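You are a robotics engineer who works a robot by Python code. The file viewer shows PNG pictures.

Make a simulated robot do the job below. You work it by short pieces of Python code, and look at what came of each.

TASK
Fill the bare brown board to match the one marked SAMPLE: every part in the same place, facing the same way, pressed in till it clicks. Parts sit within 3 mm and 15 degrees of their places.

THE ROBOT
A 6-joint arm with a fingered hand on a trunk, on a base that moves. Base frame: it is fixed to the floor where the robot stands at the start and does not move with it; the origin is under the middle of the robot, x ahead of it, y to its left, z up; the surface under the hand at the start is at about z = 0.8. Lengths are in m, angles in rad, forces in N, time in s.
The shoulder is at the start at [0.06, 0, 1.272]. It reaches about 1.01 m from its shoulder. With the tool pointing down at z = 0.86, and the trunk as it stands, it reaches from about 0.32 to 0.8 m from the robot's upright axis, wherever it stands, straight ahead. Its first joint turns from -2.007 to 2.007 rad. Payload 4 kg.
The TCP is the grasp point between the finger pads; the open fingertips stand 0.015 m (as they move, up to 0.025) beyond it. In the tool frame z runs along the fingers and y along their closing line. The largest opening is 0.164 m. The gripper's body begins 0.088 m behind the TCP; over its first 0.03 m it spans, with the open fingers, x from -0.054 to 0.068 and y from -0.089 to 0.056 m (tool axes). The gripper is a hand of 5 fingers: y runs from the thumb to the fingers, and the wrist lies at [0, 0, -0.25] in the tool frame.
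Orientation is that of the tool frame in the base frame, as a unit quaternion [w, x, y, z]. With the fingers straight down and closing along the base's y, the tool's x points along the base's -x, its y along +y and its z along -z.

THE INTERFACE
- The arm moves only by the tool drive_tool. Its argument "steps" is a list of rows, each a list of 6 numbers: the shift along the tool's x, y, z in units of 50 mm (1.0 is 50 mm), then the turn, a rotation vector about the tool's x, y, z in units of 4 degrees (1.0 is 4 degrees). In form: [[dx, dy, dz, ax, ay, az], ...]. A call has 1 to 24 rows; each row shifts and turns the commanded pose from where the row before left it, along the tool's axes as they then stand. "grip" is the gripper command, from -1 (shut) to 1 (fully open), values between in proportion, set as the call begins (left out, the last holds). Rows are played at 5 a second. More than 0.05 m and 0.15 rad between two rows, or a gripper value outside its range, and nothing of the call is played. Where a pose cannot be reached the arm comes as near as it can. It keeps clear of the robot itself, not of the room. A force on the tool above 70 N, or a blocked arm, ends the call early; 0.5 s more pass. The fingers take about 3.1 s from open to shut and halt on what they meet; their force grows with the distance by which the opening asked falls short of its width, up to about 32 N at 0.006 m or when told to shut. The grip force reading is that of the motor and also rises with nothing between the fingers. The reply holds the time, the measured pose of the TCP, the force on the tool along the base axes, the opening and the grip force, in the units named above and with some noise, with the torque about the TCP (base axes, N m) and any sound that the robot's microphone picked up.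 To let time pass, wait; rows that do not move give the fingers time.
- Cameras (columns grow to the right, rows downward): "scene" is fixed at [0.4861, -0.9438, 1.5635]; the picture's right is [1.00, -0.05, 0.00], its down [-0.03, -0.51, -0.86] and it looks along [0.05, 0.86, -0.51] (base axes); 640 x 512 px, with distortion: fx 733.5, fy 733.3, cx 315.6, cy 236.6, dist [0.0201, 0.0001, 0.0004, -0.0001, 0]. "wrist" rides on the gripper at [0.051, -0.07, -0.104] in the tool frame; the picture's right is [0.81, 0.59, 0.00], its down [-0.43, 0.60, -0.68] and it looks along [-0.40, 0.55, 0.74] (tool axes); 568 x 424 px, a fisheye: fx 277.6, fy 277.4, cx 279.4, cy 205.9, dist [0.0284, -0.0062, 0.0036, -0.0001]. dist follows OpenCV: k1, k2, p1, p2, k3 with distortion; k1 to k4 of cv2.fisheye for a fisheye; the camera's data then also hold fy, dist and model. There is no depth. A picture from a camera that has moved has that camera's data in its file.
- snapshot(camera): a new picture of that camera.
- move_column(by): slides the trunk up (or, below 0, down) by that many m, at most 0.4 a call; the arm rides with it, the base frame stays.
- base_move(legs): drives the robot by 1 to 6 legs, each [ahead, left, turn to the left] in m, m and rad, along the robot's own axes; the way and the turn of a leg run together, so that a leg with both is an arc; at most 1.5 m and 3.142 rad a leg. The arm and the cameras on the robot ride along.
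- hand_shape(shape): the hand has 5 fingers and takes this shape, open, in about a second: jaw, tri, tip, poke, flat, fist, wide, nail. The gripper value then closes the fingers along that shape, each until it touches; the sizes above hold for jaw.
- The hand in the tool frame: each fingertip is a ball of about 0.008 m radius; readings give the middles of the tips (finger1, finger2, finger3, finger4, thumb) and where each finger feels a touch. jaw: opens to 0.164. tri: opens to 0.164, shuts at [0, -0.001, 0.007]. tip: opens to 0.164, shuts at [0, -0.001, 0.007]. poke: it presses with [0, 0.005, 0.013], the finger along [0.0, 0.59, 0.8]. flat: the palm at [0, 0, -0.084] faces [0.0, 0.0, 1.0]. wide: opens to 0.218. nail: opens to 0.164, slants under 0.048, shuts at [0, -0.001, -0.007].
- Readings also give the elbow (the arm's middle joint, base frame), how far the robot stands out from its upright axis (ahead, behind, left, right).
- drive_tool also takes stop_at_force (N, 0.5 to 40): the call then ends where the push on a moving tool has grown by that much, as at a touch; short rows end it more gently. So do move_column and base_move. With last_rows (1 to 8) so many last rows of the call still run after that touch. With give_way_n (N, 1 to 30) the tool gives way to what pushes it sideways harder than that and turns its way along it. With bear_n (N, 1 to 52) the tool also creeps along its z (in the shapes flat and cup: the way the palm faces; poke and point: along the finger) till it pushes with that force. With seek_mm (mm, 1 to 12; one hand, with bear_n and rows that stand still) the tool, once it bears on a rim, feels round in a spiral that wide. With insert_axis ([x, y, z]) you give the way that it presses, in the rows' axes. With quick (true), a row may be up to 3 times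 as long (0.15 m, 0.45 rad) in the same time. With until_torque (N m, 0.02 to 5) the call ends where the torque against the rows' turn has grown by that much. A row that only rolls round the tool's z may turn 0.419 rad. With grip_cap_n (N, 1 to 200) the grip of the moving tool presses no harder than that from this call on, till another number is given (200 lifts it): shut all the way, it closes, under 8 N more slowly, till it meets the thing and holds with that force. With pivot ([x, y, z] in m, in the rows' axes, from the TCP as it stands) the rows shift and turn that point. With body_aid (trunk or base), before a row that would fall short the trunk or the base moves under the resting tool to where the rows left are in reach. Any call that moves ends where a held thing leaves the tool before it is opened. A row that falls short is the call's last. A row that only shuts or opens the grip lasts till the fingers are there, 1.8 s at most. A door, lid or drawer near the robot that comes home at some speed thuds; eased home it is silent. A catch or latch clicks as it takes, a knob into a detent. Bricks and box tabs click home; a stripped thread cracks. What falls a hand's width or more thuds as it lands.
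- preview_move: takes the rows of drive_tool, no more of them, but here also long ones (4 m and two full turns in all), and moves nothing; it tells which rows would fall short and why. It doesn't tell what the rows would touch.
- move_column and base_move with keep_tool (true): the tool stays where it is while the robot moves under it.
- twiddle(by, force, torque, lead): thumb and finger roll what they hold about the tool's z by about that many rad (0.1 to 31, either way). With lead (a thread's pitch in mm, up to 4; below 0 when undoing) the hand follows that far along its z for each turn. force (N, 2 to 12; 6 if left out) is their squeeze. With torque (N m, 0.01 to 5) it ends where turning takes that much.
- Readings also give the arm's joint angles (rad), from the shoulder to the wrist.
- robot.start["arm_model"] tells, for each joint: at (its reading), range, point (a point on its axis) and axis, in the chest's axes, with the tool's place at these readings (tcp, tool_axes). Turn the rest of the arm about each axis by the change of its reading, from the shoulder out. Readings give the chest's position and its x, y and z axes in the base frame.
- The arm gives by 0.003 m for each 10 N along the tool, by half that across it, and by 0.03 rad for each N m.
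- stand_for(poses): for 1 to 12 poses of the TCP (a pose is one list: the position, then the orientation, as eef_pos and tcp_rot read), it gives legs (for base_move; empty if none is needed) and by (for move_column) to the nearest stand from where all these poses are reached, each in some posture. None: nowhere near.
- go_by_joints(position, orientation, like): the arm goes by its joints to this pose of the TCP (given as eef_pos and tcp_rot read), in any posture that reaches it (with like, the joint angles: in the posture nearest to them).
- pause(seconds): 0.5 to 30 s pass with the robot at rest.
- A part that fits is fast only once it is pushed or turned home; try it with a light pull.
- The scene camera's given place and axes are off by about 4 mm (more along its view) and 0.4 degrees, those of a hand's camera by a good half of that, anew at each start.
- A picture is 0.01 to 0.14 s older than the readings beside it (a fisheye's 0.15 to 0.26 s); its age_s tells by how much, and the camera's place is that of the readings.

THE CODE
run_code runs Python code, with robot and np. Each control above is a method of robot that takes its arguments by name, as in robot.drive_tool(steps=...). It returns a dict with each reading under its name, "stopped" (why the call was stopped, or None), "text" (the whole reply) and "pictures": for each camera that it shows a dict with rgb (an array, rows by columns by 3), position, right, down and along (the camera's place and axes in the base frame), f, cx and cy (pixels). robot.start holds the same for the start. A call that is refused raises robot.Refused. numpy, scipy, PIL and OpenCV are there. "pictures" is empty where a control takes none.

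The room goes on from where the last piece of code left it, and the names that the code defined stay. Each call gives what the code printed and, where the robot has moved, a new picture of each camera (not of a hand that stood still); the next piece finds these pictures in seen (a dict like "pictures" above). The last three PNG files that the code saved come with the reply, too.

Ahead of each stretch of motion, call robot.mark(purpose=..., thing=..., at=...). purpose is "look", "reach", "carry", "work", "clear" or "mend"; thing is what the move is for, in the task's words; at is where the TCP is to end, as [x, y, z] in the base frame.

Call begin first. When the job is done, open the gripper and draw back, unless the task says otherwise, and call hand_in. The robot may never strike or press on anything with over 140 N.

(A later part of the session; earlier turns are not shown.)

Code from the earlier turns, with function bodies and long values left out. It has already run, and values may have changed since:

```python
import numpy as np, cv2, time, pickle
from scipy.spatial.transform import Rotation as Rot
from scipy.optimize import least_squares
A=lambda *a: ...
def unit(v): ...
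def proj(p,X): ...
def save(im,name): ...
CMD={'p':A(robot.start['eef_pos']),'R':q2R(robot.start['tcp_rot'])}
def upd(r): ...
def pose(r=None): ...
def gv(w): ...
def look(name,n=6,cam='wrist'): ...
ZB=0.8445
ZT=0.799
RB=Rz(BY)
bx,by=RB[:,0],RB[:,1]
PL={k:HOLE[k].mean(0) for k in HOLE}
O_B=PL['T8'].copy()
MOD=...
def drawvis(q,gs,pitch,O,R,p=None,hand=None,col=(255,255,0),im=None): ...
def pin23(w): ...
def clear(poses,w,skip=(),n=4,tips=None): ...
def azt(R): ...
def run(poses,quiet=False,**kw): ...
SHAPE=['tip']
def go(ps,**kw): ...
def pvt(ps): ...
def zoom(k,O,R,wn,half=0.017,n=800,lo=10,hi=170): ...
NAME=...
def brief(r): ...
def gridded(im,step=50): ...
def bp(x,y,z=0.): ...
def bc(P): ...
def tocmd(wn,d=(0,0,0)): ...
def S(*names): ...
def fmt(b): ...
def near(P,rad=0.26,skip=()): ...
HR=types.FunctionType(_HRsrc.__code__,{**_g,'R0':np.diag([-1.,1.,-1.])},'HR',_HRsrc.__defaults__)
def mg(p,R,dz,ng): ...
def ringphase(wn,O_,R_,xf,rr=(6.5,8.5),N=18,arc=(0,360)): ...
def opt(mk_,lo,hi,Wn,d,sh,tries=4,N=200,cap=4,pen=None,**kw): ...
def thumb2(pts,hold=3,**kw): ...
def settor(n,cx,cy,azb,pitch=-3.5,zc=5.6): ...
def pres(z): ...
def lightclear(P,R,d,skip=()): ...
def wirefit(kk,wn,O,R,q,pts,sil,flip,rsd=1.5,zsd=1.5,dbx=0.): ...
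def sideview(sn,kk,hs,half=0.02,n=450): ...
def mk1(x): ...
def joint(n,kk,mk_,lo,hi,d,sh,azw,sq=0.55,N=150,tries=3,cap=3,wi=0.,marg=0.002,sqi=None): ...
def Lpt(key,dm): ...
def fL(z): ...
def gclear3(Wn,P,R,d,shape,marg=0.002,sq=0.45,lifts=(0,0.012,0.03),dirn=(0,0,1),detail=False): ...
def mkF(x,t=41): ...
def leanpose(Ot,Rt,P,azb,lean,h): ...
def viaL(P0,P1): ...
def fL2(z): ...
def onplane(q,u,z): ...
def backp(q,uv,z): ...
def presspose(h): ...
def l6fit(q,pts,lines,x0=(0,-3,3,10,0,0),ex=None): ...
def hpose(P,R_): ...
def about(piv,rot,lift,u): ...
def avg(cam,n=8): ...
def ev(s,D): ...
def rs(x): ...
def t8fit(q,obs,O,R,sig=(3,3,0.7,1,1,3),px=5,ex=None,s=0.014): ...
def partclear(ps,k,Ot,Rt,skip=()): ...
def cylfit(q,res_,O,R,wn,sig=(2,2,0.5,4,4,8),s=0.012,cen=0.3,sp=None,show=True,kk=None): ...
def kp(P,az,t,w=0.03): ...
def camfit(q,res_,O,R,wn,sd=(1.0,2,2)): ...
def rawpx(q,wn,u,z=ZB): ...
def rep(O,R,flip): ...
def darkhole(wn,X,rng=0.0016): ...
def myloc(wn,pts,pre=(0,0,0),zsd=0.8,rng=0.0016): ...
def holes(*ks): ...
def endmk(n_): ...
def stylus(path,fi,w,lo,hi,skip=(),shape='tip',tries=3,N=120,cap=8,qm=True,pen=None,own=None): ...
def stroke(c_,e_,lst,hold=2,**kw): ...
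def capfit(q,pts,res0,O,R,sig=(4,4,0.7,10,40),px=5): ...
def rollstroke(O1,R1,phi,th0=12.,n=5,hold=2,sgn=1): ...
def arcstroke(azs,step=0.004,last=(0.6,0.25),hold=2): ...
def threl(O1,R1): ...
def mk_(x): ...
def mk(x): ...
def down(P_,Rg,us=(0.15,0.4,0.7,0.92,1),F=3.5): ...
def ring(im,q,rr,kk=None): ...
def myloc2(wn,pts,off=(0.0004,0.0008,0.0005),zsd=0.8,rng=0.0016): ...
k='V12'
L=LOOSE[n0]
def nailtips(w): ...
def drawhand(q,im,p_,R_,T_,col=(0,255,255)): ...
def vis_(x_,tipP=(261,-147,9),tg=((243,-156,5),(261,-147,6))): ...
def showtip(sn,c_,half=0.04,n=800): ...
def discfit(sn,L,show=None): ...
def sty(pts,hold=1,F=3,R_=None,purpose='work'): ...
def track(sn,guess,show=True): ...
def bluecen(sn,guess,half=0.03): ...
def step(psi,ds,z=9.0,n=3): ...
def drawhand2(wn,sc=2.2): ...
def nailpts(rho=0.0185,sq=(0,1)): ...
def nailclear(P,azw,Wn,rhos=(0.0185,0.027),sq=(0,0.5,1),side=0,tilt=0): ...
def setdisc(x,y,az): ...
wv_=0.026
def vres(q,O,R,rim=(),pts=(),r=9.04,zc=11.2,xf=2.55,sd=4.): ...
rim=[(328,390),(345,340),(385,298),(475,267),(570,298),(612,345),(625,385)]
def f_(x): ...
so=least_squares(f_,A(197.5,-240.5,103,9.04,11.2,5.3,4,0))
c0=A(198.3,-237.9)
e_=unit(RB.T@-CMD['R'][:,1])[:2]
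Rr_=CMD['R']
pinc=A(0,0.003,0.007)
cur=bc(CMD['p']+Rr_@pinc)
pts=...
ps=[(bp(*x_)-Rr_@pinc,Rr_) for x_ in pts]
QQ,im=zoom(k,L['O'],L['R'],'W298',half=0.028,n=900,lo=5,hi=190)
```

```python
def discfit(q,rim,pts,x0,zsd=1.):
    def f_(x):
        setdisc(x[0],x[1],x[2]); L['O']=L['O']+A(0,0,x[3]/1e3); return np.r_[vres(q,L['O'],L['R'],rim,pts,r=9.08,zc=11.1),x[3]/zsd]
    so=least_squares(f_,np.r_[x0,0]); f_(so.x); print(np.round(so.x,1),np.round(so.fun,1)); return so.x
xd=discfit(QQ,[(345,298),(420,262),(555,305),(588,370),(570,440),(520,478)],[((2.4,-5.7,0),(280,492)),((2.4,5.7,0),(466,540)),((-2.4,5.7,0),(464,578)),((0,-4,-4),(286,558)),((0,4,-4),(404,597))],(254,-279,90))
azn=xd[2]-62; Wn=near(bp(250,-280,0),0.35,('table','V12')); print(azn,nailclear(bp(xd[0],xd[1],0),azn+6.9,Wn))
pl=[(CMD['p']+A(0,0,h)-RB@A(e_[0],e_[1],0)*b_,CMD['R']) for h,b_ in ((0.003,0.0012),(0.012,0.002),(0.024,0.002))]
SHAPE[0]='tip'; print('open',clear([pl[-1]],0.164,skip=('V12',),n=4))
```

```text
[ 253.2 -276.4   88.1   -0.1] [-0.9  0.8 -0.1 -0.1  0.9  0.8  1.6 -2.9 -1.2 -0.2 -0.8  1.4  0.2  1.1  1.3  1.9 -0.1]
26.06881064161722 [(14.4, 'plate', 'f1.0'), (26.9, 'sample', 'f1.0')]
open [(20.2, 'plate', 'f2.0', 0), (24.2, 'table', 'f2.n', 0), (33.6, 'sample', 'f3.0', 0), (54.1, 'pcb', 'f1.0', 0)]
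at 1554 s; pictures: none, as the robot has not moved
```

```python
robot.mark(purpose='reach',thing=NAME[k],at=list(bp(xd[0],xd[1],15)))
r=run(pl,quiet=True)
r=upd(robot.hand_shape(shape='nail')); SHAPE[0]='nail'; brief(r)
p0=CMD['p'].copy(); a0=azt(CMD['R'])[0]; a1=azn+6.9; n_=16; ps=[]
for i in range(1,n_+1):
    u=i/n_; s=min(1,u/0.9); s=0.75*s+0.25*(3*s*s-2*s**3); P_=p0+(bp(xd[0],xd[1],0)-p0)*A(1,1,0)*s; P_[2]=p0[2]+(ZT+0.016-p0[2])*np.clip((u-0.68)/0.32,0,1)-0.006*np.sin(np.pi*min(1,u/0.68)/2)*(1-np.clip((u-0.68)/0.32,0,1))
    ps.append((P_,HR(a0+(a1-a0)*s,0,0)))
print(pvt(ps),[nailclear(p_-A(0,0,0.0025),azt(R_)[0],Wn,rhos=(0.03,),sq=(0,))[0][0] for p_,R_ in ps], max(np.linalg.norm(Rot.from_matrix(ps[i][1].T@ps[i+1][1]).as_rotvec()) for i in range(n_-1)))
ok=min(nailclear(p_-A(0,0,0.0025),azt(R_)[0],Wn,rhos=(0.03,),sq=(0,))[0][0] for p_,R_ in ps)>5
if ok:
    r=go(ps+[ps[-1]]*2,grip=gv(0.033))
    look('W299',6); tocmd('W299',d=(0,0,0.001))
    QQ,im=zoom(k,L['O'],L['R'],'W299',half=0.028,n=900,lo=5,hi=190)
    save(np.concatenate([gridded(QQ['rgb']),im],1),'a.png'); print(np.round(A(r['fingertips'])*1e3,1).tolist())
```

```text
t 1555.7 p [0.7419 0.0133 0.8394] err [-0.9 -0.3  0.4] rot [-0.2  0.1  0. ] F [0.3, -0.4, 0.4] w 0.1539 gf 0.0   
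every row is in reach [43.1, 40.1, 38.6, 30.5, 24.9, 22.7, 22.2, 21.8, 21.5, 21.3, 20.9, 17.5, 16.4, 18.7, 19.3, 17.5] 0.16062449221376557
t 1559.7 p [0.7353 0.0169 0.8173] err [-2.  -1.1  2.3] rot [-0.2  0.4  0.2] F [-0.01, -0.04, -0.17] w 0.0321 gf 0.0   
  q [0.614, 1.258, 0.0, 1.176, -0.002, 0.71, -0.405]
moved [0.9 0.8 0.5] [0. 0. 1.]
[[113.2, -37.4, -11.4], [13.5, 20.3, -8.2], [-13.5, 19.9, -7.4], [-112.2, -35.5, -10.4], [0.0, -24.1, -7.2]]
at 1560 s; pictures: scene, wrist, a.png
```

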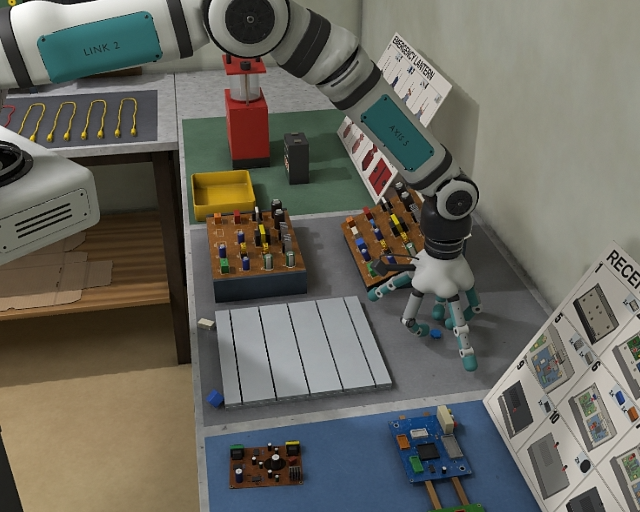

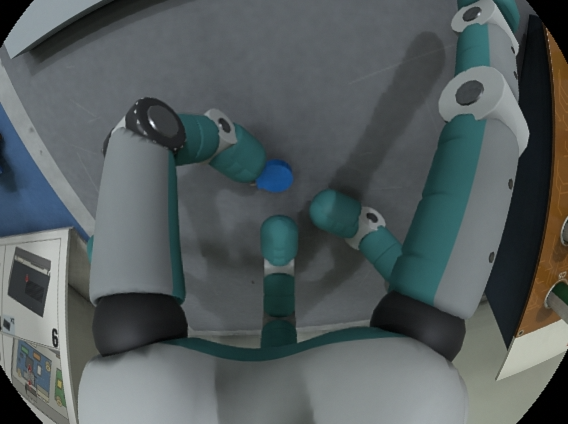

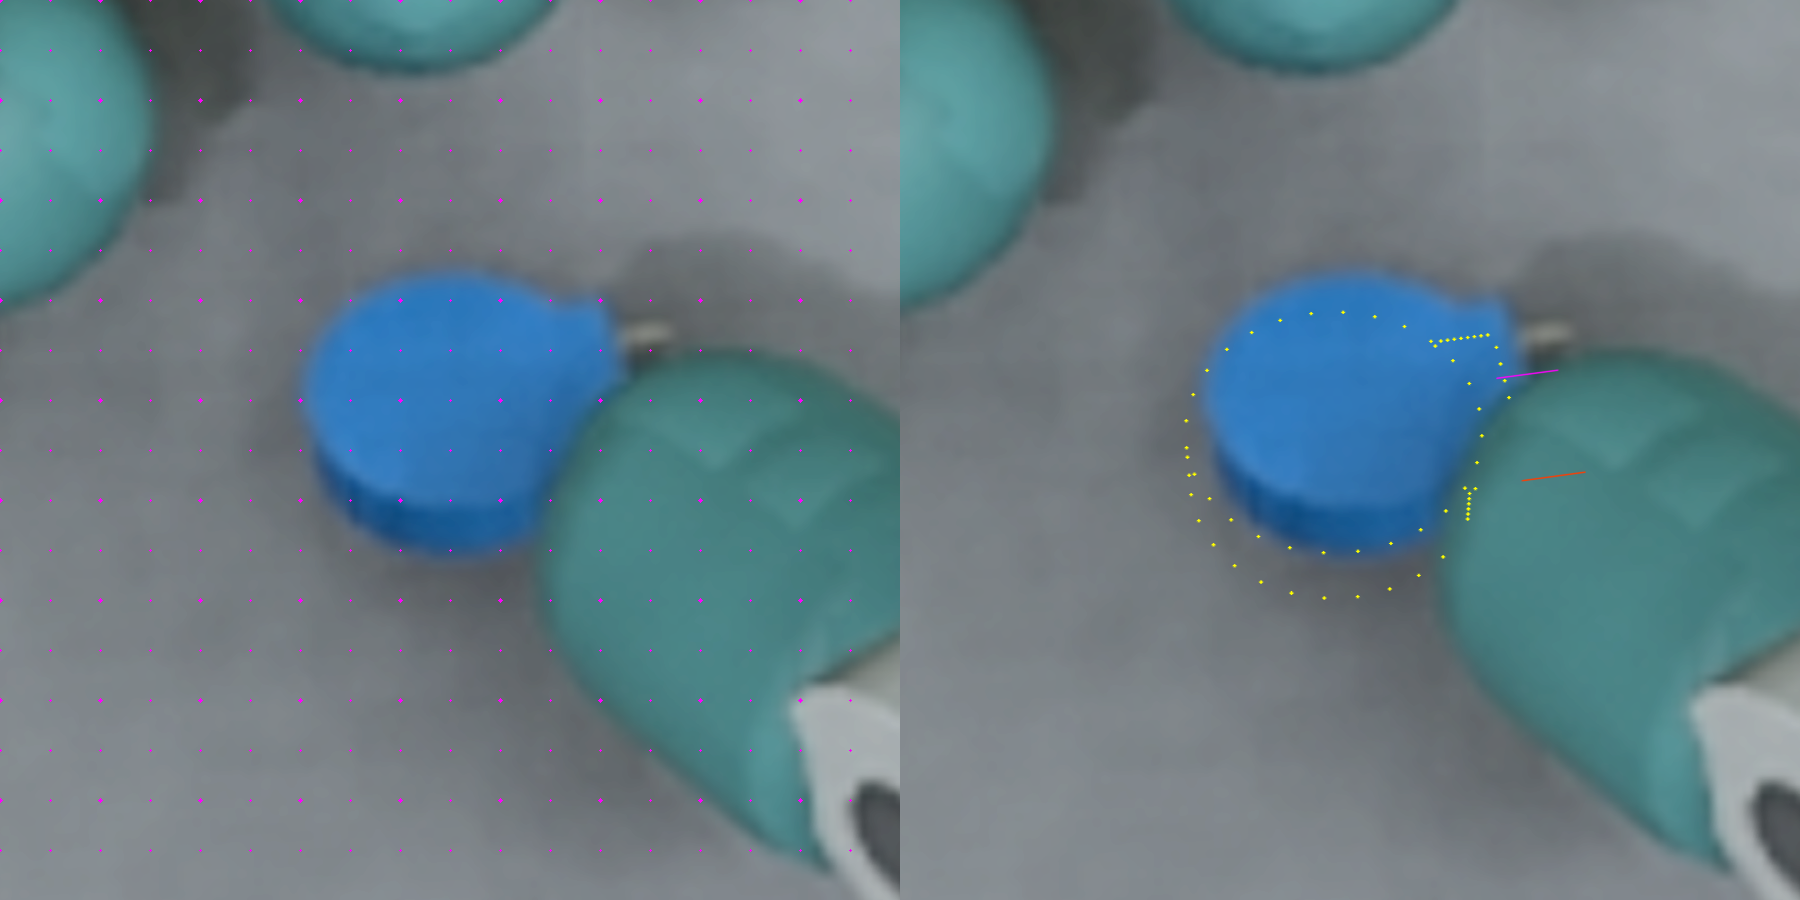

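```python
xd0=xd.copy()
xd=discfit(QQ,[(305,390),(335,322),(400,280),(470,272),(535,295),(345,465),(440,507),(510,497)],[((2.4,5.7,0),(606,300)),((0,4,-4),(668,330))],xd[:3],zsd=0.3)
look('S150',10,'scene'); c_,a_,q,m=bluecen('S150',xd[:2]); print('scene',np.round(c_+A(0.2,1.4),1),'W298',xd0[:2])
cd=0.5*(xd[:2]-2*A(0.985,-0.17))+0.25*(c_+A(0.2,1.4))+0.25*xd[:2]; print(np.round(cd,1))
# pedestal pose and the carry
rel=(azt(CMD['R'])[0]-6.9)-xd[2]; print('hand - top',rel)
azp=124.0; Wp=near(bp(-80,93,60),0.3,('table','V12','bJ16')); print('top will be',azp-rel,nailclear(bp(-78.8,93.2,61),azp+6.9,Wp))
def nailcarry(p0,R0,Pend,azp,hov=0.006):
    a0=azt(R0)[0]; a1=azp+6.9; zt=ZB+0.0155+0.0025
    way=np.array([p0,p0+A(0,0,0.008),p0+A(0,0,0.02),bp(236,-274,48),bp(195,-262,80),bp(110,-225,102),bp(20,-150,110),bp(-45,-55,108),bp(-76,40,100),Pend+A(0,0,0.024)-by*0.012,Pend+A(0,0,0.013)-by*0.002,Pend+A(0,0,hov)])
    seg=np.linalg.norm(np.diff(way,axis=0),axis=1); out=[]; tot=seg.sum(); cum=np.r_[0,np.cumsum(seg)]
    ss=[0.008,0.02,0.045,0.085]+list(np.linspace(0.13,tot-0.068,9))+[tot-0.034,tot-0.015,tot-0.005,tot]
    for s in ss:
        P_=A([np.interp(s,cum,way[:,j]) for j in range(3)]); u=np.clip((s-0.03)/(tot-0.06),0,1); out.append((P_,HR(a0+(a1-a0)*u,0,0)))
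    return out
Pend=bp(-78.8,93.2,61+2.5); ps=nailcarry(bp(cd[0],cd[1],1.5),CMD['R'],Pend,azp)
Wall=near(bp(50,-100,60),0.6,('table','V12','bJ16'))
print([nailclear(p_-A(0,0,0.0025),azt(R_)[0],Wall,rhos=(0.0185,),sq=(0,1))[0] for p_,R_ in ps])
print(np.round([np.linalg.norm(ps[i+1][0]-ps[i][0])*1e3 for i in range(len(ps)-1)]),np.round([np.linalg.norm(Rot.from_matrix(ps[i][1].T@ps[i+1][1]).as_rotvec()) for i in range(len(ps)-1)],2)); print(pvt(ps)); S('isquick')
```

```text
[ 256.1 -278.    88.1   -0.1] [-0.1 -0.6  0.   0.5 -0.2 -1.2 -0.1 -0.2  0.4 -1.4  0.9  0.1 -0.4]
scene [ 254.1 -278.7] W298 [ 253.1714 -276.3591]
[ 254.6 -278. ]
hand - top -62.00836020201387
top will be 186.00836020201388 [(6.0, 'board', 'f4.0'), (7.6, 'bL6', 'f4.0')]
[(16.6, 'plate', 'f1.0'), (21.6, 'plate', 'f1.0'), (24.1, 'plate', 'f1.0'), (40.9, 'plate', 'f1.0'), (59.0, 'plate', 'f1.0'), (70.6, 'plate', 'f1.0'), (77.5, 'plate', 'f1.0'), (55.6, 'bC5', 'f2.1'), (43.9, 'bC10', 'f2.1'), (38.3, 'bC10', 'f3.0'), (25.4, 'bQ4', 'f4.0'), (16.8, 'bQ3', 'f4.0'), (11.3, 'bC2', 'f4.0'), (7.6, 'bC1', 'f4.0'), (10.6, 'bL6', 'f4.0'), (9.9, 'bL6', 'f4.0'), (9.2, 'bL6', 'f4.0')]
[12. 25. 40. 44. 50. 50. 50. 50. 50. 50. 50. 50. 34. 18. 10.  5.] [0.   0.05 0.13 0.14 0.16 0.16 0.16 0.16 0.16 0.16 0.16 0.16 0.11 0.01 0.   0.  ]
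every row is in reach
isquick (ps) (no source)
at 1560 s; pictures: scene, wrist
```

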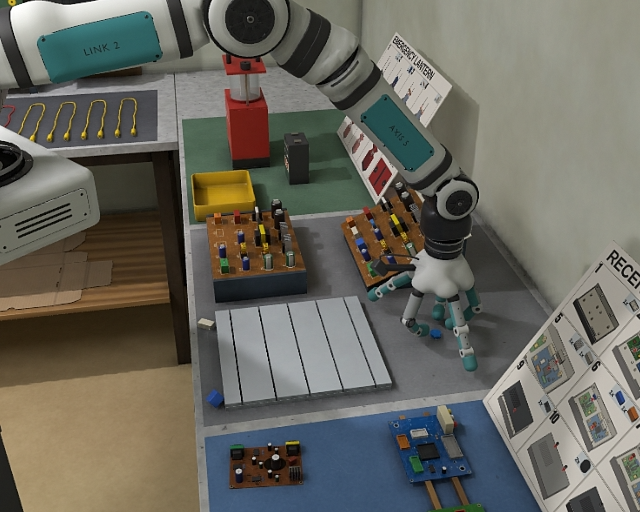

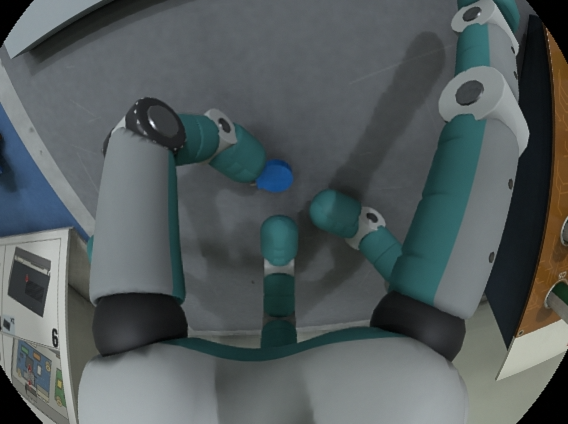

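```python
SHAPE[0]='tip'; d=0.0182
Wp2=near(bp(-80,93,60),0.3,('V12',)); Wi={j:f for j,f in near(PL['V12'],0.25,('V12','table')).items()}
for bxx in (-79,-81,-83):
    for tl in (-40,-44,-48,-52):
        print(bxx,tl,gclear3(Wp2,bp(bxx,93.2,63.6),HR(12,tl,0),d,'tip',sq=0.3,lifts=(0,0.006),detail=True)[:2],gclear3(Wp2,bp(bxx,93.2,63.6),HR(12,tl,0),d,'tip',sq=0.55,lifts=(0,),detail=True)[:1])
for tl in (32,38,42,46,50):
    for s in (0.0111,0.013):
        R_=HR(186.9,tl,0); P_=PL['V12']+A(0,0,s-0.0005); print(tl,s,gclear3(Wi,P_,R_,d,'tip',sq=0.55,detail=True)[:3],mg(P_-R_@pin23(0.035),R_,0,False))
R_=HR(12,-46,0); print(mg(bp(-81,93,63.6)-R_@pin23(0.04),R_,0,False),mg(bp(-81,93,63.6)-R_@pin23(0.04),R_,0,True))
SHAPE[0]='nail'
```

```text
-79 -40 [(-0.2, 'bJ16', 'f3.0s'), (8.4, 'board', 'th.0s')] [(-0.2, 'bJ16', 'f3.0s')]
-79 -44 [(-0.2, 'bJ16', 'f3.0s'), (6.3, 'board', 'th.0s')] [(-0.2, 'bJ16', 'f3.0s')]
-79 -48 [(-0.2, 'bJ16', 'f3.0s'), (4.1, 'board', 'th.0s')] [(-0.2, 'bJ16', 'f3.0s')]
-79 -52 [(-0.2, 'bJ16', 'f3.0s'), (1.8, 'board', 'th.0s')] [(-0.3, 'bin', 'f1.0s')]
-81 -40 [(-0.2, 'bJ16', 'f3.0s'), (9.5, 'board', 'f2.n')] [(-0.2, 'bJ16', 'f3.0s')]
-81 -44 [(-0.2, 'bJ16', 'f3.0s'), (8.3, 'board', 'th.0s')] [(-0.2, 'bJ16', 'f3.0s')]
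-81 -48 [(-0.2, 'bJ16', 'f3.0s'), (6.1, 'board', 'th.0s')] [(-0.2, 'bJ16', 'f3.0s')]
-81 -52 [(-0.2, 'bJ16', 'f3.0s'), (3.8, 'board', 'th.0s')] [(-0.2, 'bJ16', 'f3.0s')]
-83 -40 [(-0.2, 'bJ16', 'f3.0s'), (9.5, 'board', 'f2.n')] [(-0.2, 'bJ16', 'f3.0s')]
-83 -44 [(-0.2, 'bJ16', 'f3.0s'), (9.7, 'board', 'f2.ns')] [(-0.2, 'bJ16', 'f3.0s')]
-83 -48 [(-0.2, 'bJ16', 'f3.0s'), (8.1, 'board', 'th.0s')] [(-0.2, 'bJ16', 'f3.0s')]
-83 -52 [(-0.2, 'bJ16', 'f3.0s'), (5.8, 'board', 'th.0s')] [(-0.2, 'bJ16', 'f3.0s')]
32 0.0111 [(1.3, 'bC11', 'f3.1'), (2.1, 'board', 'f2.n'), (3.0, 'bJ16', 'f3.1s')] 0.53(q3)
32 0.013 [(1.5, 'bC11', 'f3.0'), (4.0, 'board', 'f2.n'), (4.5, 'bJ16', 'f3.1s')] 0.53(q3)
38 0.0111 [(0.5, 'bJ16', 'f3.1s'), (1.7, 'bC11', 'f3.0'), (2.4, 'board', 'f2.n')] 0.51(q3)
38 0.013 [(1.7, 'bC11', 'f3.0'), (1.8, 'bJ16', 'f3.1s'), (4.3, 'board', 'f2.n')] 0.51(q3)
42 0.0111 [(-1.6, 'bJ16', 'f3.1s'), (1.8, 'bC11', 'f3.0'), (2.6, 'board', 'f2.0')] 0.51(q3)
42 0.013 [(-0.1, 'bJ16', 'f3.1s'), (1.8, 'bC11', 'f3.0'), (4.5, 'board', 'f2.0')] 0.51(q3)
46 0.0111 [(-3.7, 'bJ16', 'f3.1s'), (1.9, 'bC11', 'f3.0'), (2.3, 'board', 'f2.1s')] 0.51(q3)
46 0.013 [(-2.5, 'bJ16', 'f3.1s'), (1.9, 'bC11', 'f3.0'), (4.2, 'board', 'f2.1s')] 0.51(q3)
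50 0.0111 [(-5.2, 'bJ16', 'f3.1'), (1.0, 'board', 'f2.1s'), (2.0, 'bC11', 'f3.0')] 0.51(q3)
50 0.013 [(-4.3, 'bJ16', 'f3.1s'), (2.0, 'bC11', 'f3.0'), (2.9, 'board', 'f2.1s')] 0.51(q3)
-0.01(q6) 0.56(q3)
at 1560 s; pictures: none, as the robot has not moved
```

```python
Rn=CMD['R'].copy(); cur=bc(CMD['p']); print(np.round(cur,1))
ps=[(bp(*(0.3*cur[:2]+0.7*cd),11.5),Rn),(bp(*cd,7.5),Rn),(bp(*cd,4.5),Rn),(bp(*cd,2.5),Rn),(bp(*cd,1.0),Rn),(bp(*cd,-0.5),Rn)]
robot.mark(purpose='reach',thing=NAME[k],at=list(bp(*cd,2)))
r=run(ps+[ps[-1]],stop_at_force=2.5); print(np.round(bc(CMD['p']),1),r.get('touch'))
look('W300',6); tocmd('W300')
setdisc(cd[0],cd[1],xd[2])
QQ,im=zoom(k,L['O'],L['R'],'W300',half=0.028,n=900,lo=5,hi=190)
save(np.concatenate([gridded(QQ['rgb']),im],1),'a.png'); print(np.round(A(r['fingertips'])*1e3,1).tolist())
```

```text
[ 253.2 -276.4   16. ]
t 1561.4 p [0.7375 0.0137 0.8011] err [-1.4 -2.8  2.6] rot [-0.2  0.3  0.3] F [0.0, 0.2, 1.2] w 0.0323 gf 0.0   {3: [-14.3, 19.8, 0.8]}
[ 254.6 -278.    -0.5] [None, None, [-0.0143, 0.0198, 0.0008], None, None]
moved [ 0.4  0.1 -2.1] [0. 0. 0.]
[[113.2, -37.4, -11.4], [13.5, 20.3, -8.2], [-14.6, 18.7, -7.5], [-112.2, -35.5, -10.4], [0.0, -24.1, -7.2]]
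at 1561 s; pictures: scene, wrist, a.png
```

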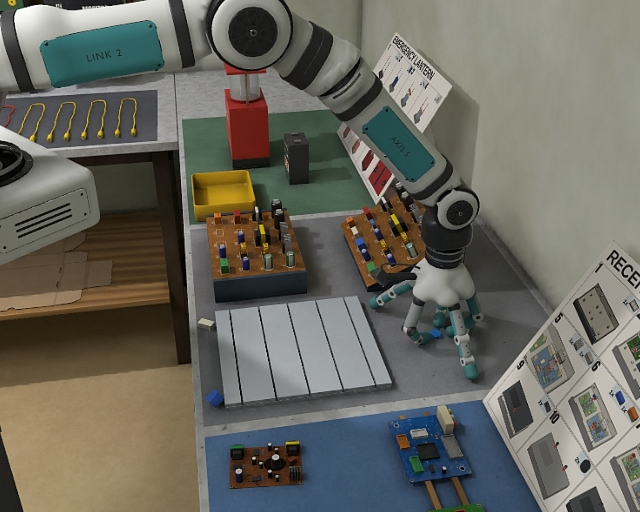

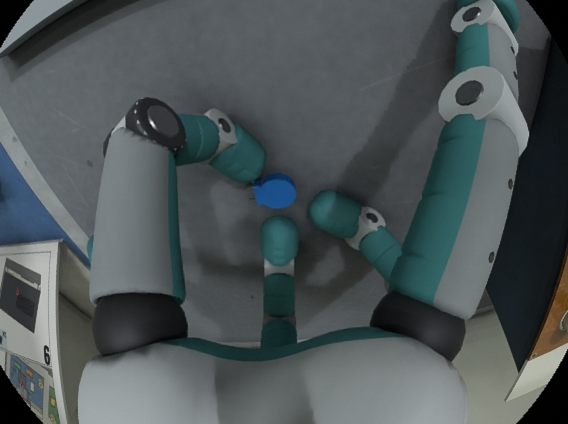

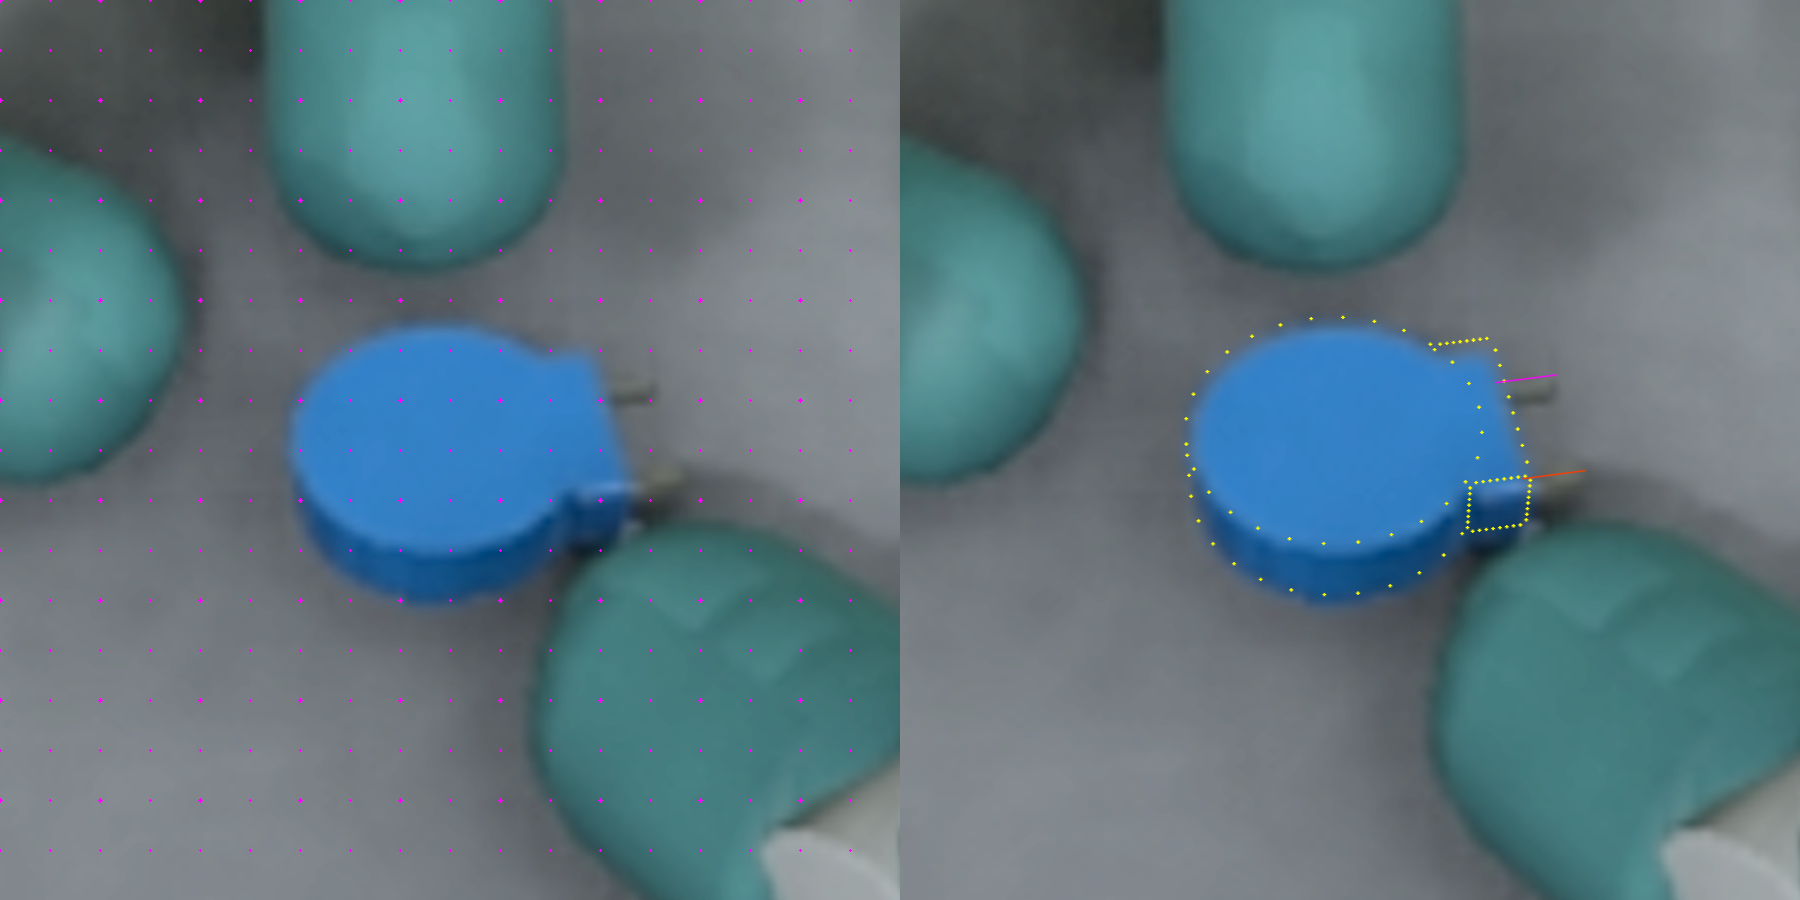

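```python
robot.mark(purpose='reach',thing=NAME[k],at=list(CMD['p']))
r=run([(CMD['p'].copy(),Rn)]*3,bear_n=4.0,quiet=True); brief(r); CMD['R']=Rn
r=upd(robot.drive_tool(steps=[[0]*6]*6,grip=-1,grip_cap_n=5,bear_n=4.0)); CMD['p']=pose(r)[0]; brief(r); print(np.round(A(r['fingertips'])*1e3,1).tolist(),np.round(bc(CMD['p']),1))
look('W301',3); tocmd('W301')
QQ,im=zoom(k,L['O'],L['R'],'W301',half=0.028,n=900,lo=5,hi=190)
save(np.concatenate([gridded(QQ['rgb']),im],1),'a.png')
```

```text
t 1562.5 p [0.7385 0.0153 0.7997] err [0. 0. 0.] rot [0. 0. 0.] F [-0.38, 0.33, 3.32] w 0.0334 gf 0.1   {2: [14.3, 18.7, 0.2], 3: [-14.0, 19.8, -0.4], 5: [-0.4, -24.5, 0.3]}
t 1564.2 p [0.7374 0.0144 0.8009] err [0. 0. 0.] rot [-0.1  0.2  0.1] F [0.31, 0.23, 3.44] w 0.0161 gf 4.9   {1: [108.4, -35.7, 0.1], 2: [6.4, 6.3, -6.3], 3: [-3.4, 6.6, -5.7], 4: [-107.7, -35.9, 0.2], 5: [-0.2, -9.3, -5.4]}
[[108.7, -35.2, -6.4], [9.6, 11.5, -8.2], [-9.1, 12.1, -7.9], [-107.3, -35.2, -6.3], [-0.8, -14.7, -8.7]] [ 252.9 -279.9    1.9]
moved [-0.3 -1.8  1.3] [0. 0. 0.]
at 1564 s; pictures: scene, wrist, a.png
```

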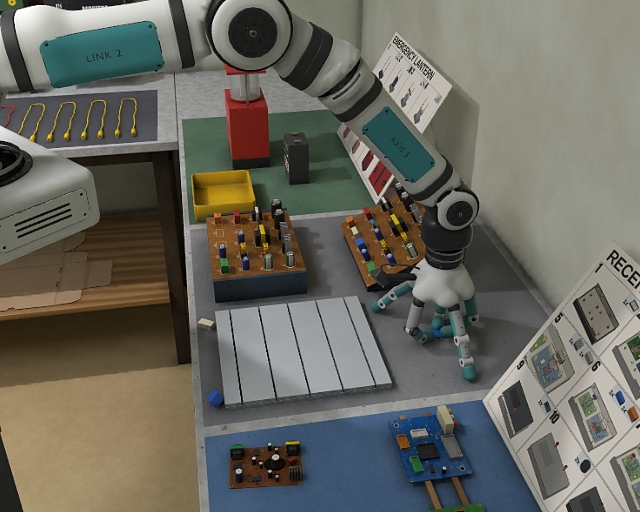

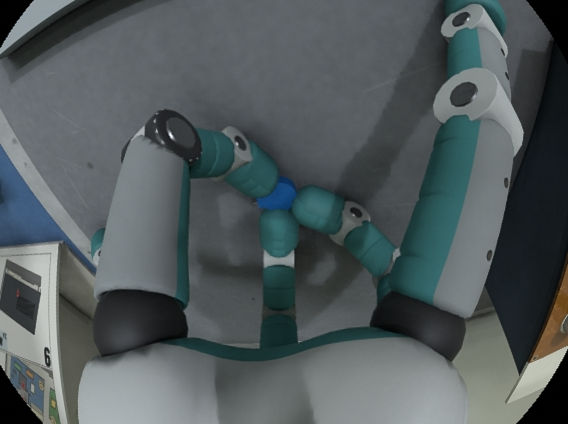

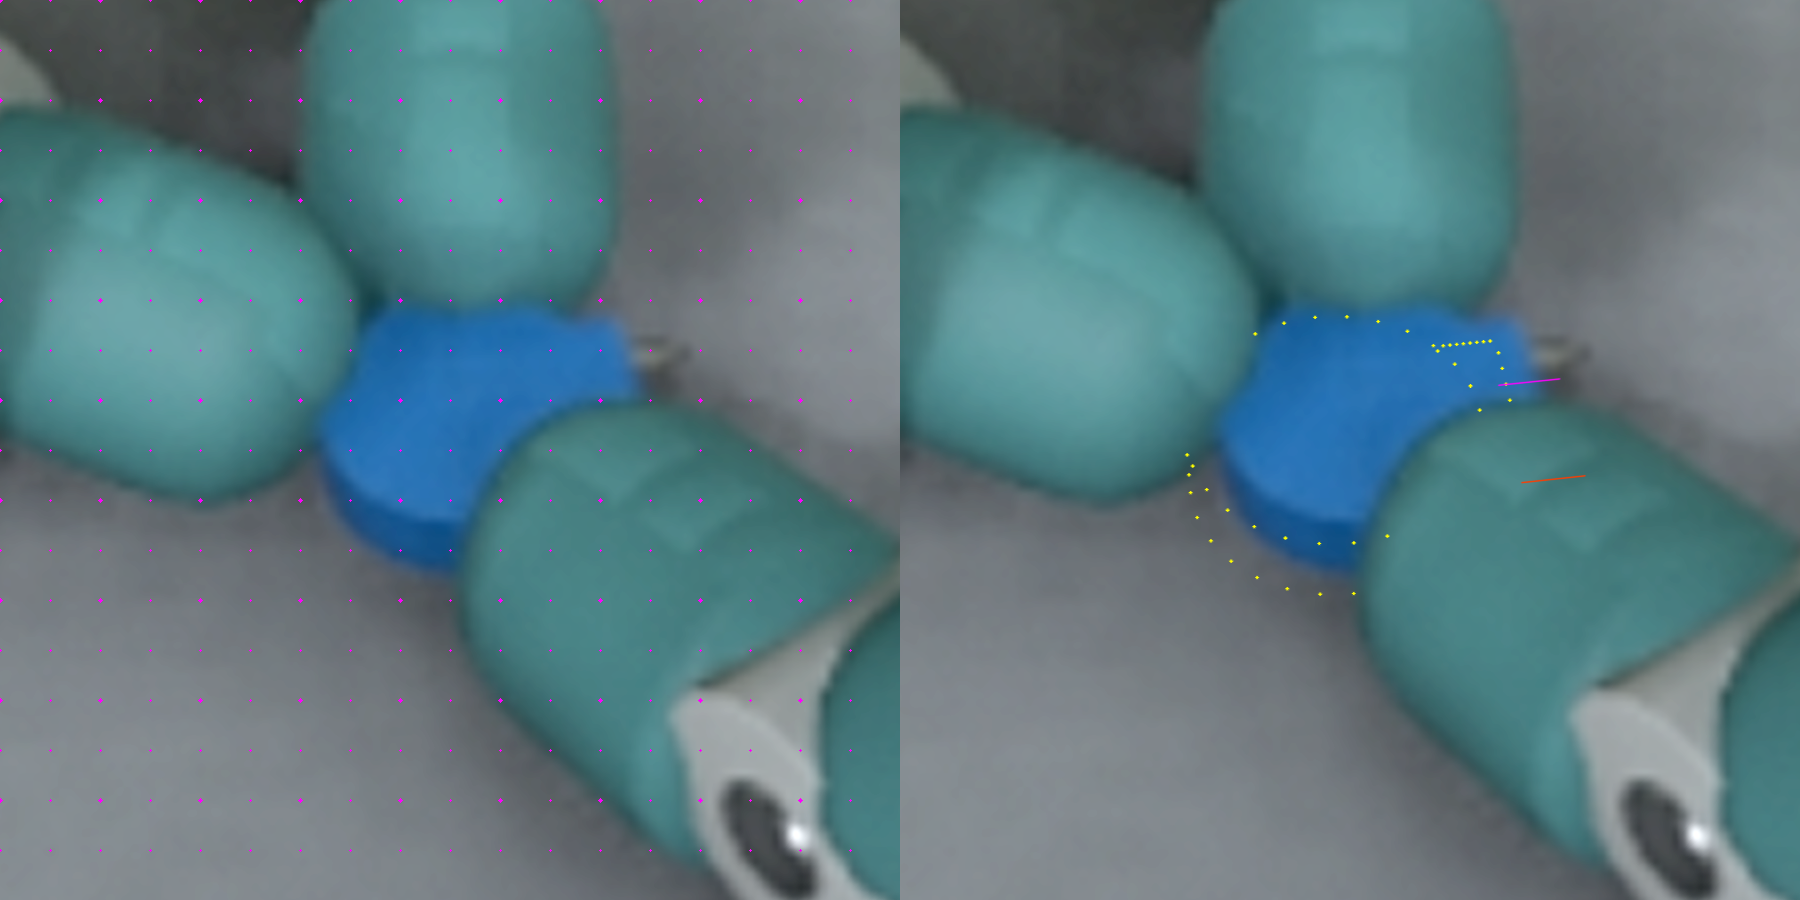

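```python
CMD['p']=bp(254.6,-278,-1.8); CMD['R']=Rn
def bluepx():
    r_=robot.snapshot(camera='wrist'); f=r_['pictures']['wrist']['rgb'].astype(float)[165:225,245:315]; e=np.clip(f[...,2]-f[...,1]-25,0,40); yy,xx=np.mgrid[:60,:70]
    return round(r_.get('time',0),1) if 'time' in r_ else None,np.round([(e*xx).sum()/e.sum(),(e*yy).sum()/e.sum(),e.sum()/40],2).tolist(),r_.get('width')
print(bluepx())
robot.mark(purpose='carry',thing=NAME[k],at=list(bp(-81.5,93.2,63)))
r=run([(CMD['p']+A(0,0,h),Rn) for h in (0.003,0.006,0.006)],grip_cap_n=3); print(bluepx(),np.round(A(r['fingertips'])[[1,2,4]]*1e3,1).tolist())
r=upd(robot.pause(seconds=1.0)); brief(r); print(bluepx())
```

```text
(None, [33.97, 31.24, 416.9], None)
t 1565.3 p [0.7393 0.0147 0.8044] err [ 0.4 -1.8  1.2] rot [-0.2  0.3  0.1] F [-0.2, 0.3, 0.8] w 0.0148 gf 2.8   {2: [5.9, 5.3, -5.3], 3: [-3.1, 7.1, -5.6], 4: [-102.8, -32.5, 4.8], 5: [-1.0, -9.6, -5.2]}
(None, [33.69, 29.75, 364.02], None) [[9.6, 11.5, -8.2], [-9.1, 12.1, -7.9], [-0.2, -14.8, -6.0]]
t 1566.3 p [0.7393 0.015  0.8045] err [ 0.4 -1.5  1.3] rot [-0.2  0.3  0.3] F [0.08, -0.01, 1.15] w 0.0143 gf 2.9   {1: [103.1, -32.5, 4.4], 2: [4.5, 6.0, -5.5], 3: [-3.5, 6.6, -5.6], 4: [-101.7, -32.6, 4.8], 5: [-1.1, -9.2, -5.1]}
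(None, [34.01, 29.18, 363.88], None)
at 1566 s; pictures: scene, wrist
```

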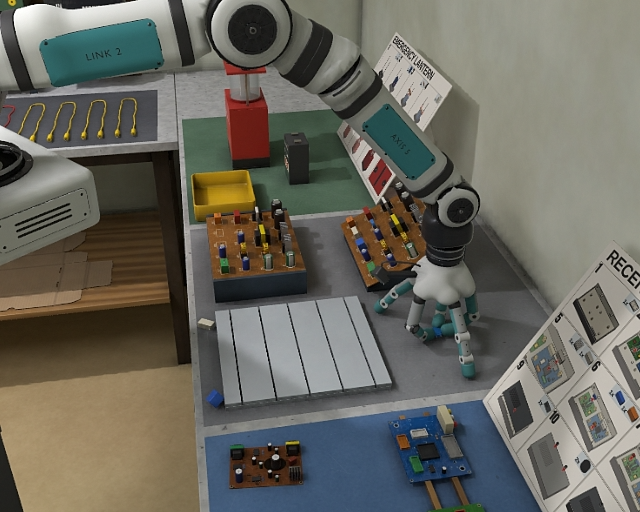

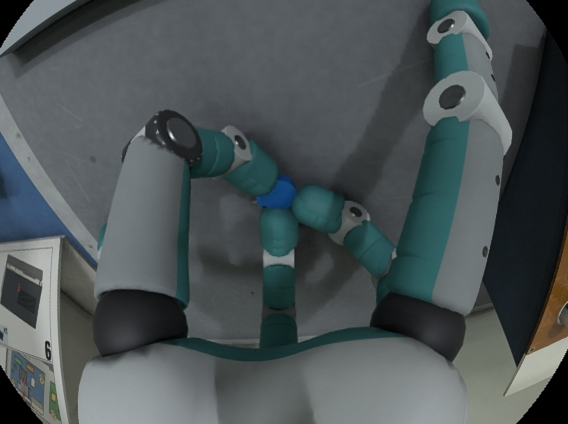

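```python
r=upd(robot.drive_tool(steps=[[0]*6]*2,grip_cap_n=1.0)); brief(r); print(bluepx())
for i in range(3):
    r=upd(robot.pause(seconds=1.0)); brief(r); print(bluepx(),np.round(A(r['fingertips'])*1e3,1).tolist())
```

```text
t 1567.2 p [0.7393 0.015  0.804 ] err [ 0.4 -1.5  0.8] rot [-0.2  0.3  0.3] F [-0.06, 0.03, 0.57] w 0.0144 gf 1.4   {2: [4.6, 6.0, -5.5], 3: [-4.8, 7.5, -5.6], 5: [-1.1, -9.2, -5.0]}
(None, [34.02, 28.94, 416.1], None)
t 1568.2 p [0.7394 0.015  0.8041] err [ 0.5 -1.5  0.9] rot [-0.2  0.3  0.3] F [-0.32, -0.11, 0.07] w 0.0137 gf 0.8   {2: [5.9, 6.1, -4.9], 3: [-4.2, 7.4, -4.8], 5: [-1.0, -8.7, -3.4]}
(None, [34.33, 28.9, 403.5], None) [[107.8, -36.3, -7.6], [9.0, 12.1, -6.8], [-9.1, 12.3, -6.9], [-106.5, -35.1, -4.9], [-0.1, -15.3, -7.4]]
t 1569.2 p [0.7394 0.015  0.8041] err [ 0.5 -1.5  0.9] rot [-0.2  0.3  0.3] F [0.0, 0.02, 0.02] w 0.0137 gf 1.1   {2: [4.4, 6.2, -4.7], 3: [-3.9, 6.9, -5.7], 5: [-0.3, -8.5, -4.6]}
(None, [34.28, 28.71, 462.68], None) [[107.8, -36.3, -7.6], [9.0, 12.1, -6.8], [-9.1, 12.3, -6.9], [-106.5, -35.1, -4.9], [-0.1, -15.3, -7.4]]
t 1570.2 p [0.7394 0.015  0.8041] err [ 0.5 -1.5  0.9] rot [-0.2  0.3  0.3] F [0.07, 0.06, -0.02] w 0.0137 gf 0.0   {2: [5.1, 5.8, -4.7], 3: [-4.2, 6.9, -5.0], 5: [-1.6, -9.4, -4.1]}
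(None, [34.31, 28.68, 472.3], None) [[107.8, -36.3, -7.6], [9.0, 12.1, -6.8], [-9.1, 12.3, -6.9], [-106.5, -35.1, -4.9], [-0.1, -15.3, -7.4]]
at 1570 s; pictures: scene, wrist
```

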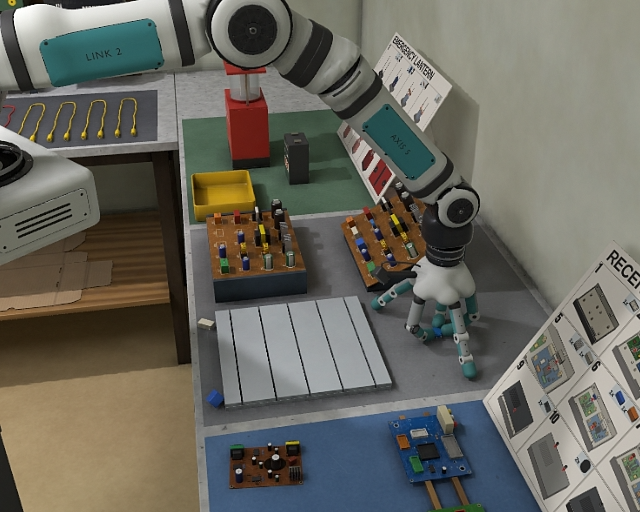

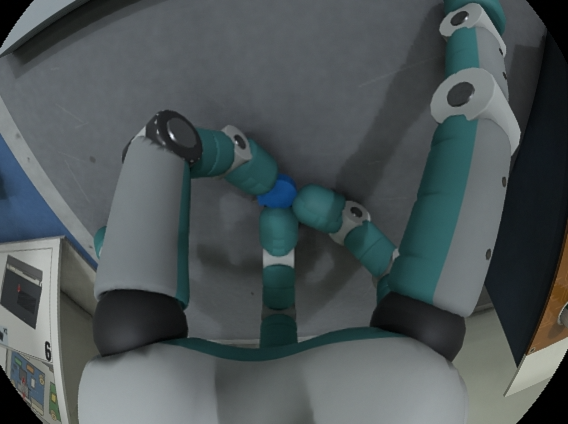

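```python
def nailcarry(p0,R0,Pend,azp,hov=0.005):
    a0=azt(R0)[0]; a1=azp+6.9
    way=np.array([p0,p0+A(0,0,0.008),p0+A(0,0,0.02),bp(236,-274,50),bp(195,-262,80),bp(105,-228,100),bp(10,-160,106),bp(-52,-60,108),bp(-80,40,108),Pend+A(0,0,0.036)-by*0.014,Pend+A(0,0,0.018)-by*0.001,Pend+A(0,0,hov)])
    seg=np.linalg.norm(np.diff(way,axis=0),axis=1); out=[]; tot=seg.sum(); cum=np.r_[0,np.cumsum(seg)]
    ss=[0.008,0.02,0.045,0.082]+list(np.linspace(0.125,tot-0.07,10))+[tot-0.036,tot-0.016,tot-0.005,tot]
    for s in ss:
        P_=A([np.interp(s,cum,way[:,j]) for j in range(3)]); u=np.clip((s-0.02)/(tot-0.06),0,1); out.append((P_,HR(a0+(a1-a0)*u,0,0)))
    return out
Pend=bp(-81.3,92.8,61.0); ps=nailcarry(CMD['p'].copy(),CMD['R'],Pend,133)
cl=[nailclear(p_-A(0,0,0.0025),azt(R_)[0],Wall,rhos=(0.016,),sq=(0,0.5))[0] for p_,R_ in ps]; print(sorted(cl)[:3])
if min(cl)[0]>3:
    robot.mark(purpose='carry',thing=NAME[k],at=list(Pend))
    r=go(ps+[ps[-1]]); print(np.round(A(r['fingertips'])[[1,2,4]]*1e3,1).tolist())
    look('W302',3)
```

```text
[(12.0, 'bC11', 'th.1'), (16.0, 'bC11', 'th.1'), (17.3, 'plate', 'f1.0')]
t 1575.0 p [0.3598 0.3423 0.8662] err [-1.1 -2.   1.2] rot [-0.1  0.3  0.2] F [0.1, -0.5, -0.2] w 0.0145 gf 1.0   {2: [4.7, 6.8, -5.1], 3: [-5.4, 7.5, -5.5], 5: [-1.3, -9.1, -5.1]}
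  q [-0.251, 0.897, 0.0, 1.817, 0.012, 0.431, -1.421]
[[8.0, 12.3, -7.0], [-9.1, 12.3, -6.9], [0.0, -15.3, -8.0]]
at 1575 s; pictures: scene, wrist
```

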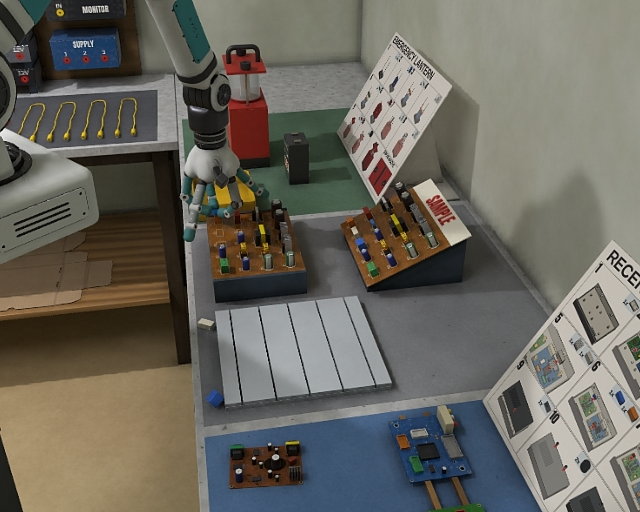

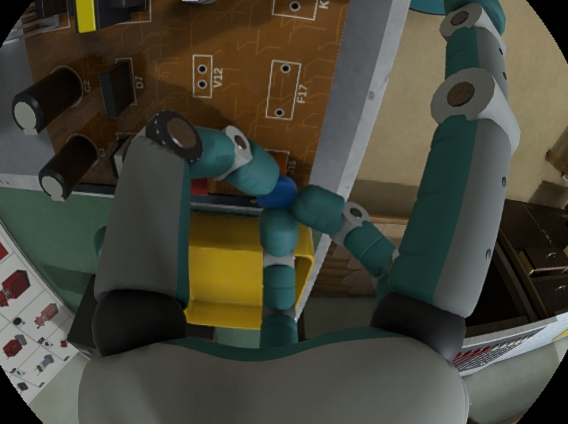

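```python
hp,hR=myloc2('W302',holes('V12','F17'),off=(0,0,0.001),zsd=1.5,rng=0.0025)
print(np.round(bc(hp),1))
dxy=Pend-hp; dxy[2]=0
if np.linalg.norm(dxy)<0.004:
    gap=hp[2]-(ZB+0.0155+0.0002); p0=CMD['p'].copy(); print('gap',gap)
    r=run([(p0+dxy*s_-A(0,0,gap*h_),CMD['R']) for s_,h_ in ((0.7,0.35),(1,0.7),(1,0.92),(1,1.05),(1,1.05))],stop_at_force=2.0)
    look('W303',4); hp,hR=myloc2('W303',holes('V12','F17'),off=hp-p0,zsd=1.5,rng=0.002); print(np.round(bc(hp),1))
    setdisc(*bc(hp)[:2],195); L['O']=L['O']+A(0,0,0.061-0.00025)
    QQ,im=zoom(k,L['O'],L['R'],'W303',half=0.028,n=900,lo=5,hi=170); im=drawvis(QQ,MOD['J16']['g'],MOD['J16']['pitch'],PL['J16'],RB,col=(255,0,0),im=im)
    save(np.concatenate([gridded(QQ['rgb']),im],1),'a.png')
```

```text
hole contrast 0.90 off 1.1;   hole contrast 0.91 off 0.8;   hole contrast 0.94 off 0.9;   hole contrast 0.96 off 1.0;
camera shift [ 0.14 -0.75 -0.65] res [ 0.01 -0.49  0.12  0.27 -0.04  0.19 -0.11  0.03]
hand-cmd [ 0.1 -0.8  0.3]
[-81.2  92.   66.3]
gap 0.005146964249046038
t 1576.6 p [0.3606 0.343  0.8621] err [-0.2 -1.9 -0.2] rot [-0.1  0.3  0.2] F [0.3, -0.2, 0.4] w 0.0145 gf 1.2 STOP stopped in row 5: the force on the tool changed by as much as was asked; the commanded pose now lies on the row's line, as far along as the tool got  {2: [5.6, 6.3, -4.7], 3: [-3.6, 8.3, -4.7], 5: [-0.2, -9.5, -5.3]}
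   hole contrast 0.89 off 0.6;   hole contrast 0.91 off 0.3;   hole contrast 0.90 off 0.7;   hole contrast 0.94 off 0.9;
camera shift [ 0.5   0.11 -1.48] res [ 0.04 -0.46  0.14  0.4  -0.11  0.15 -0.08 -0.11]
hand-cmd [ 0.6 -0.6 -1.1]
[-80.8  92.7  62.2]
at 1577 s; pictures: scene, wrist, a.png
```

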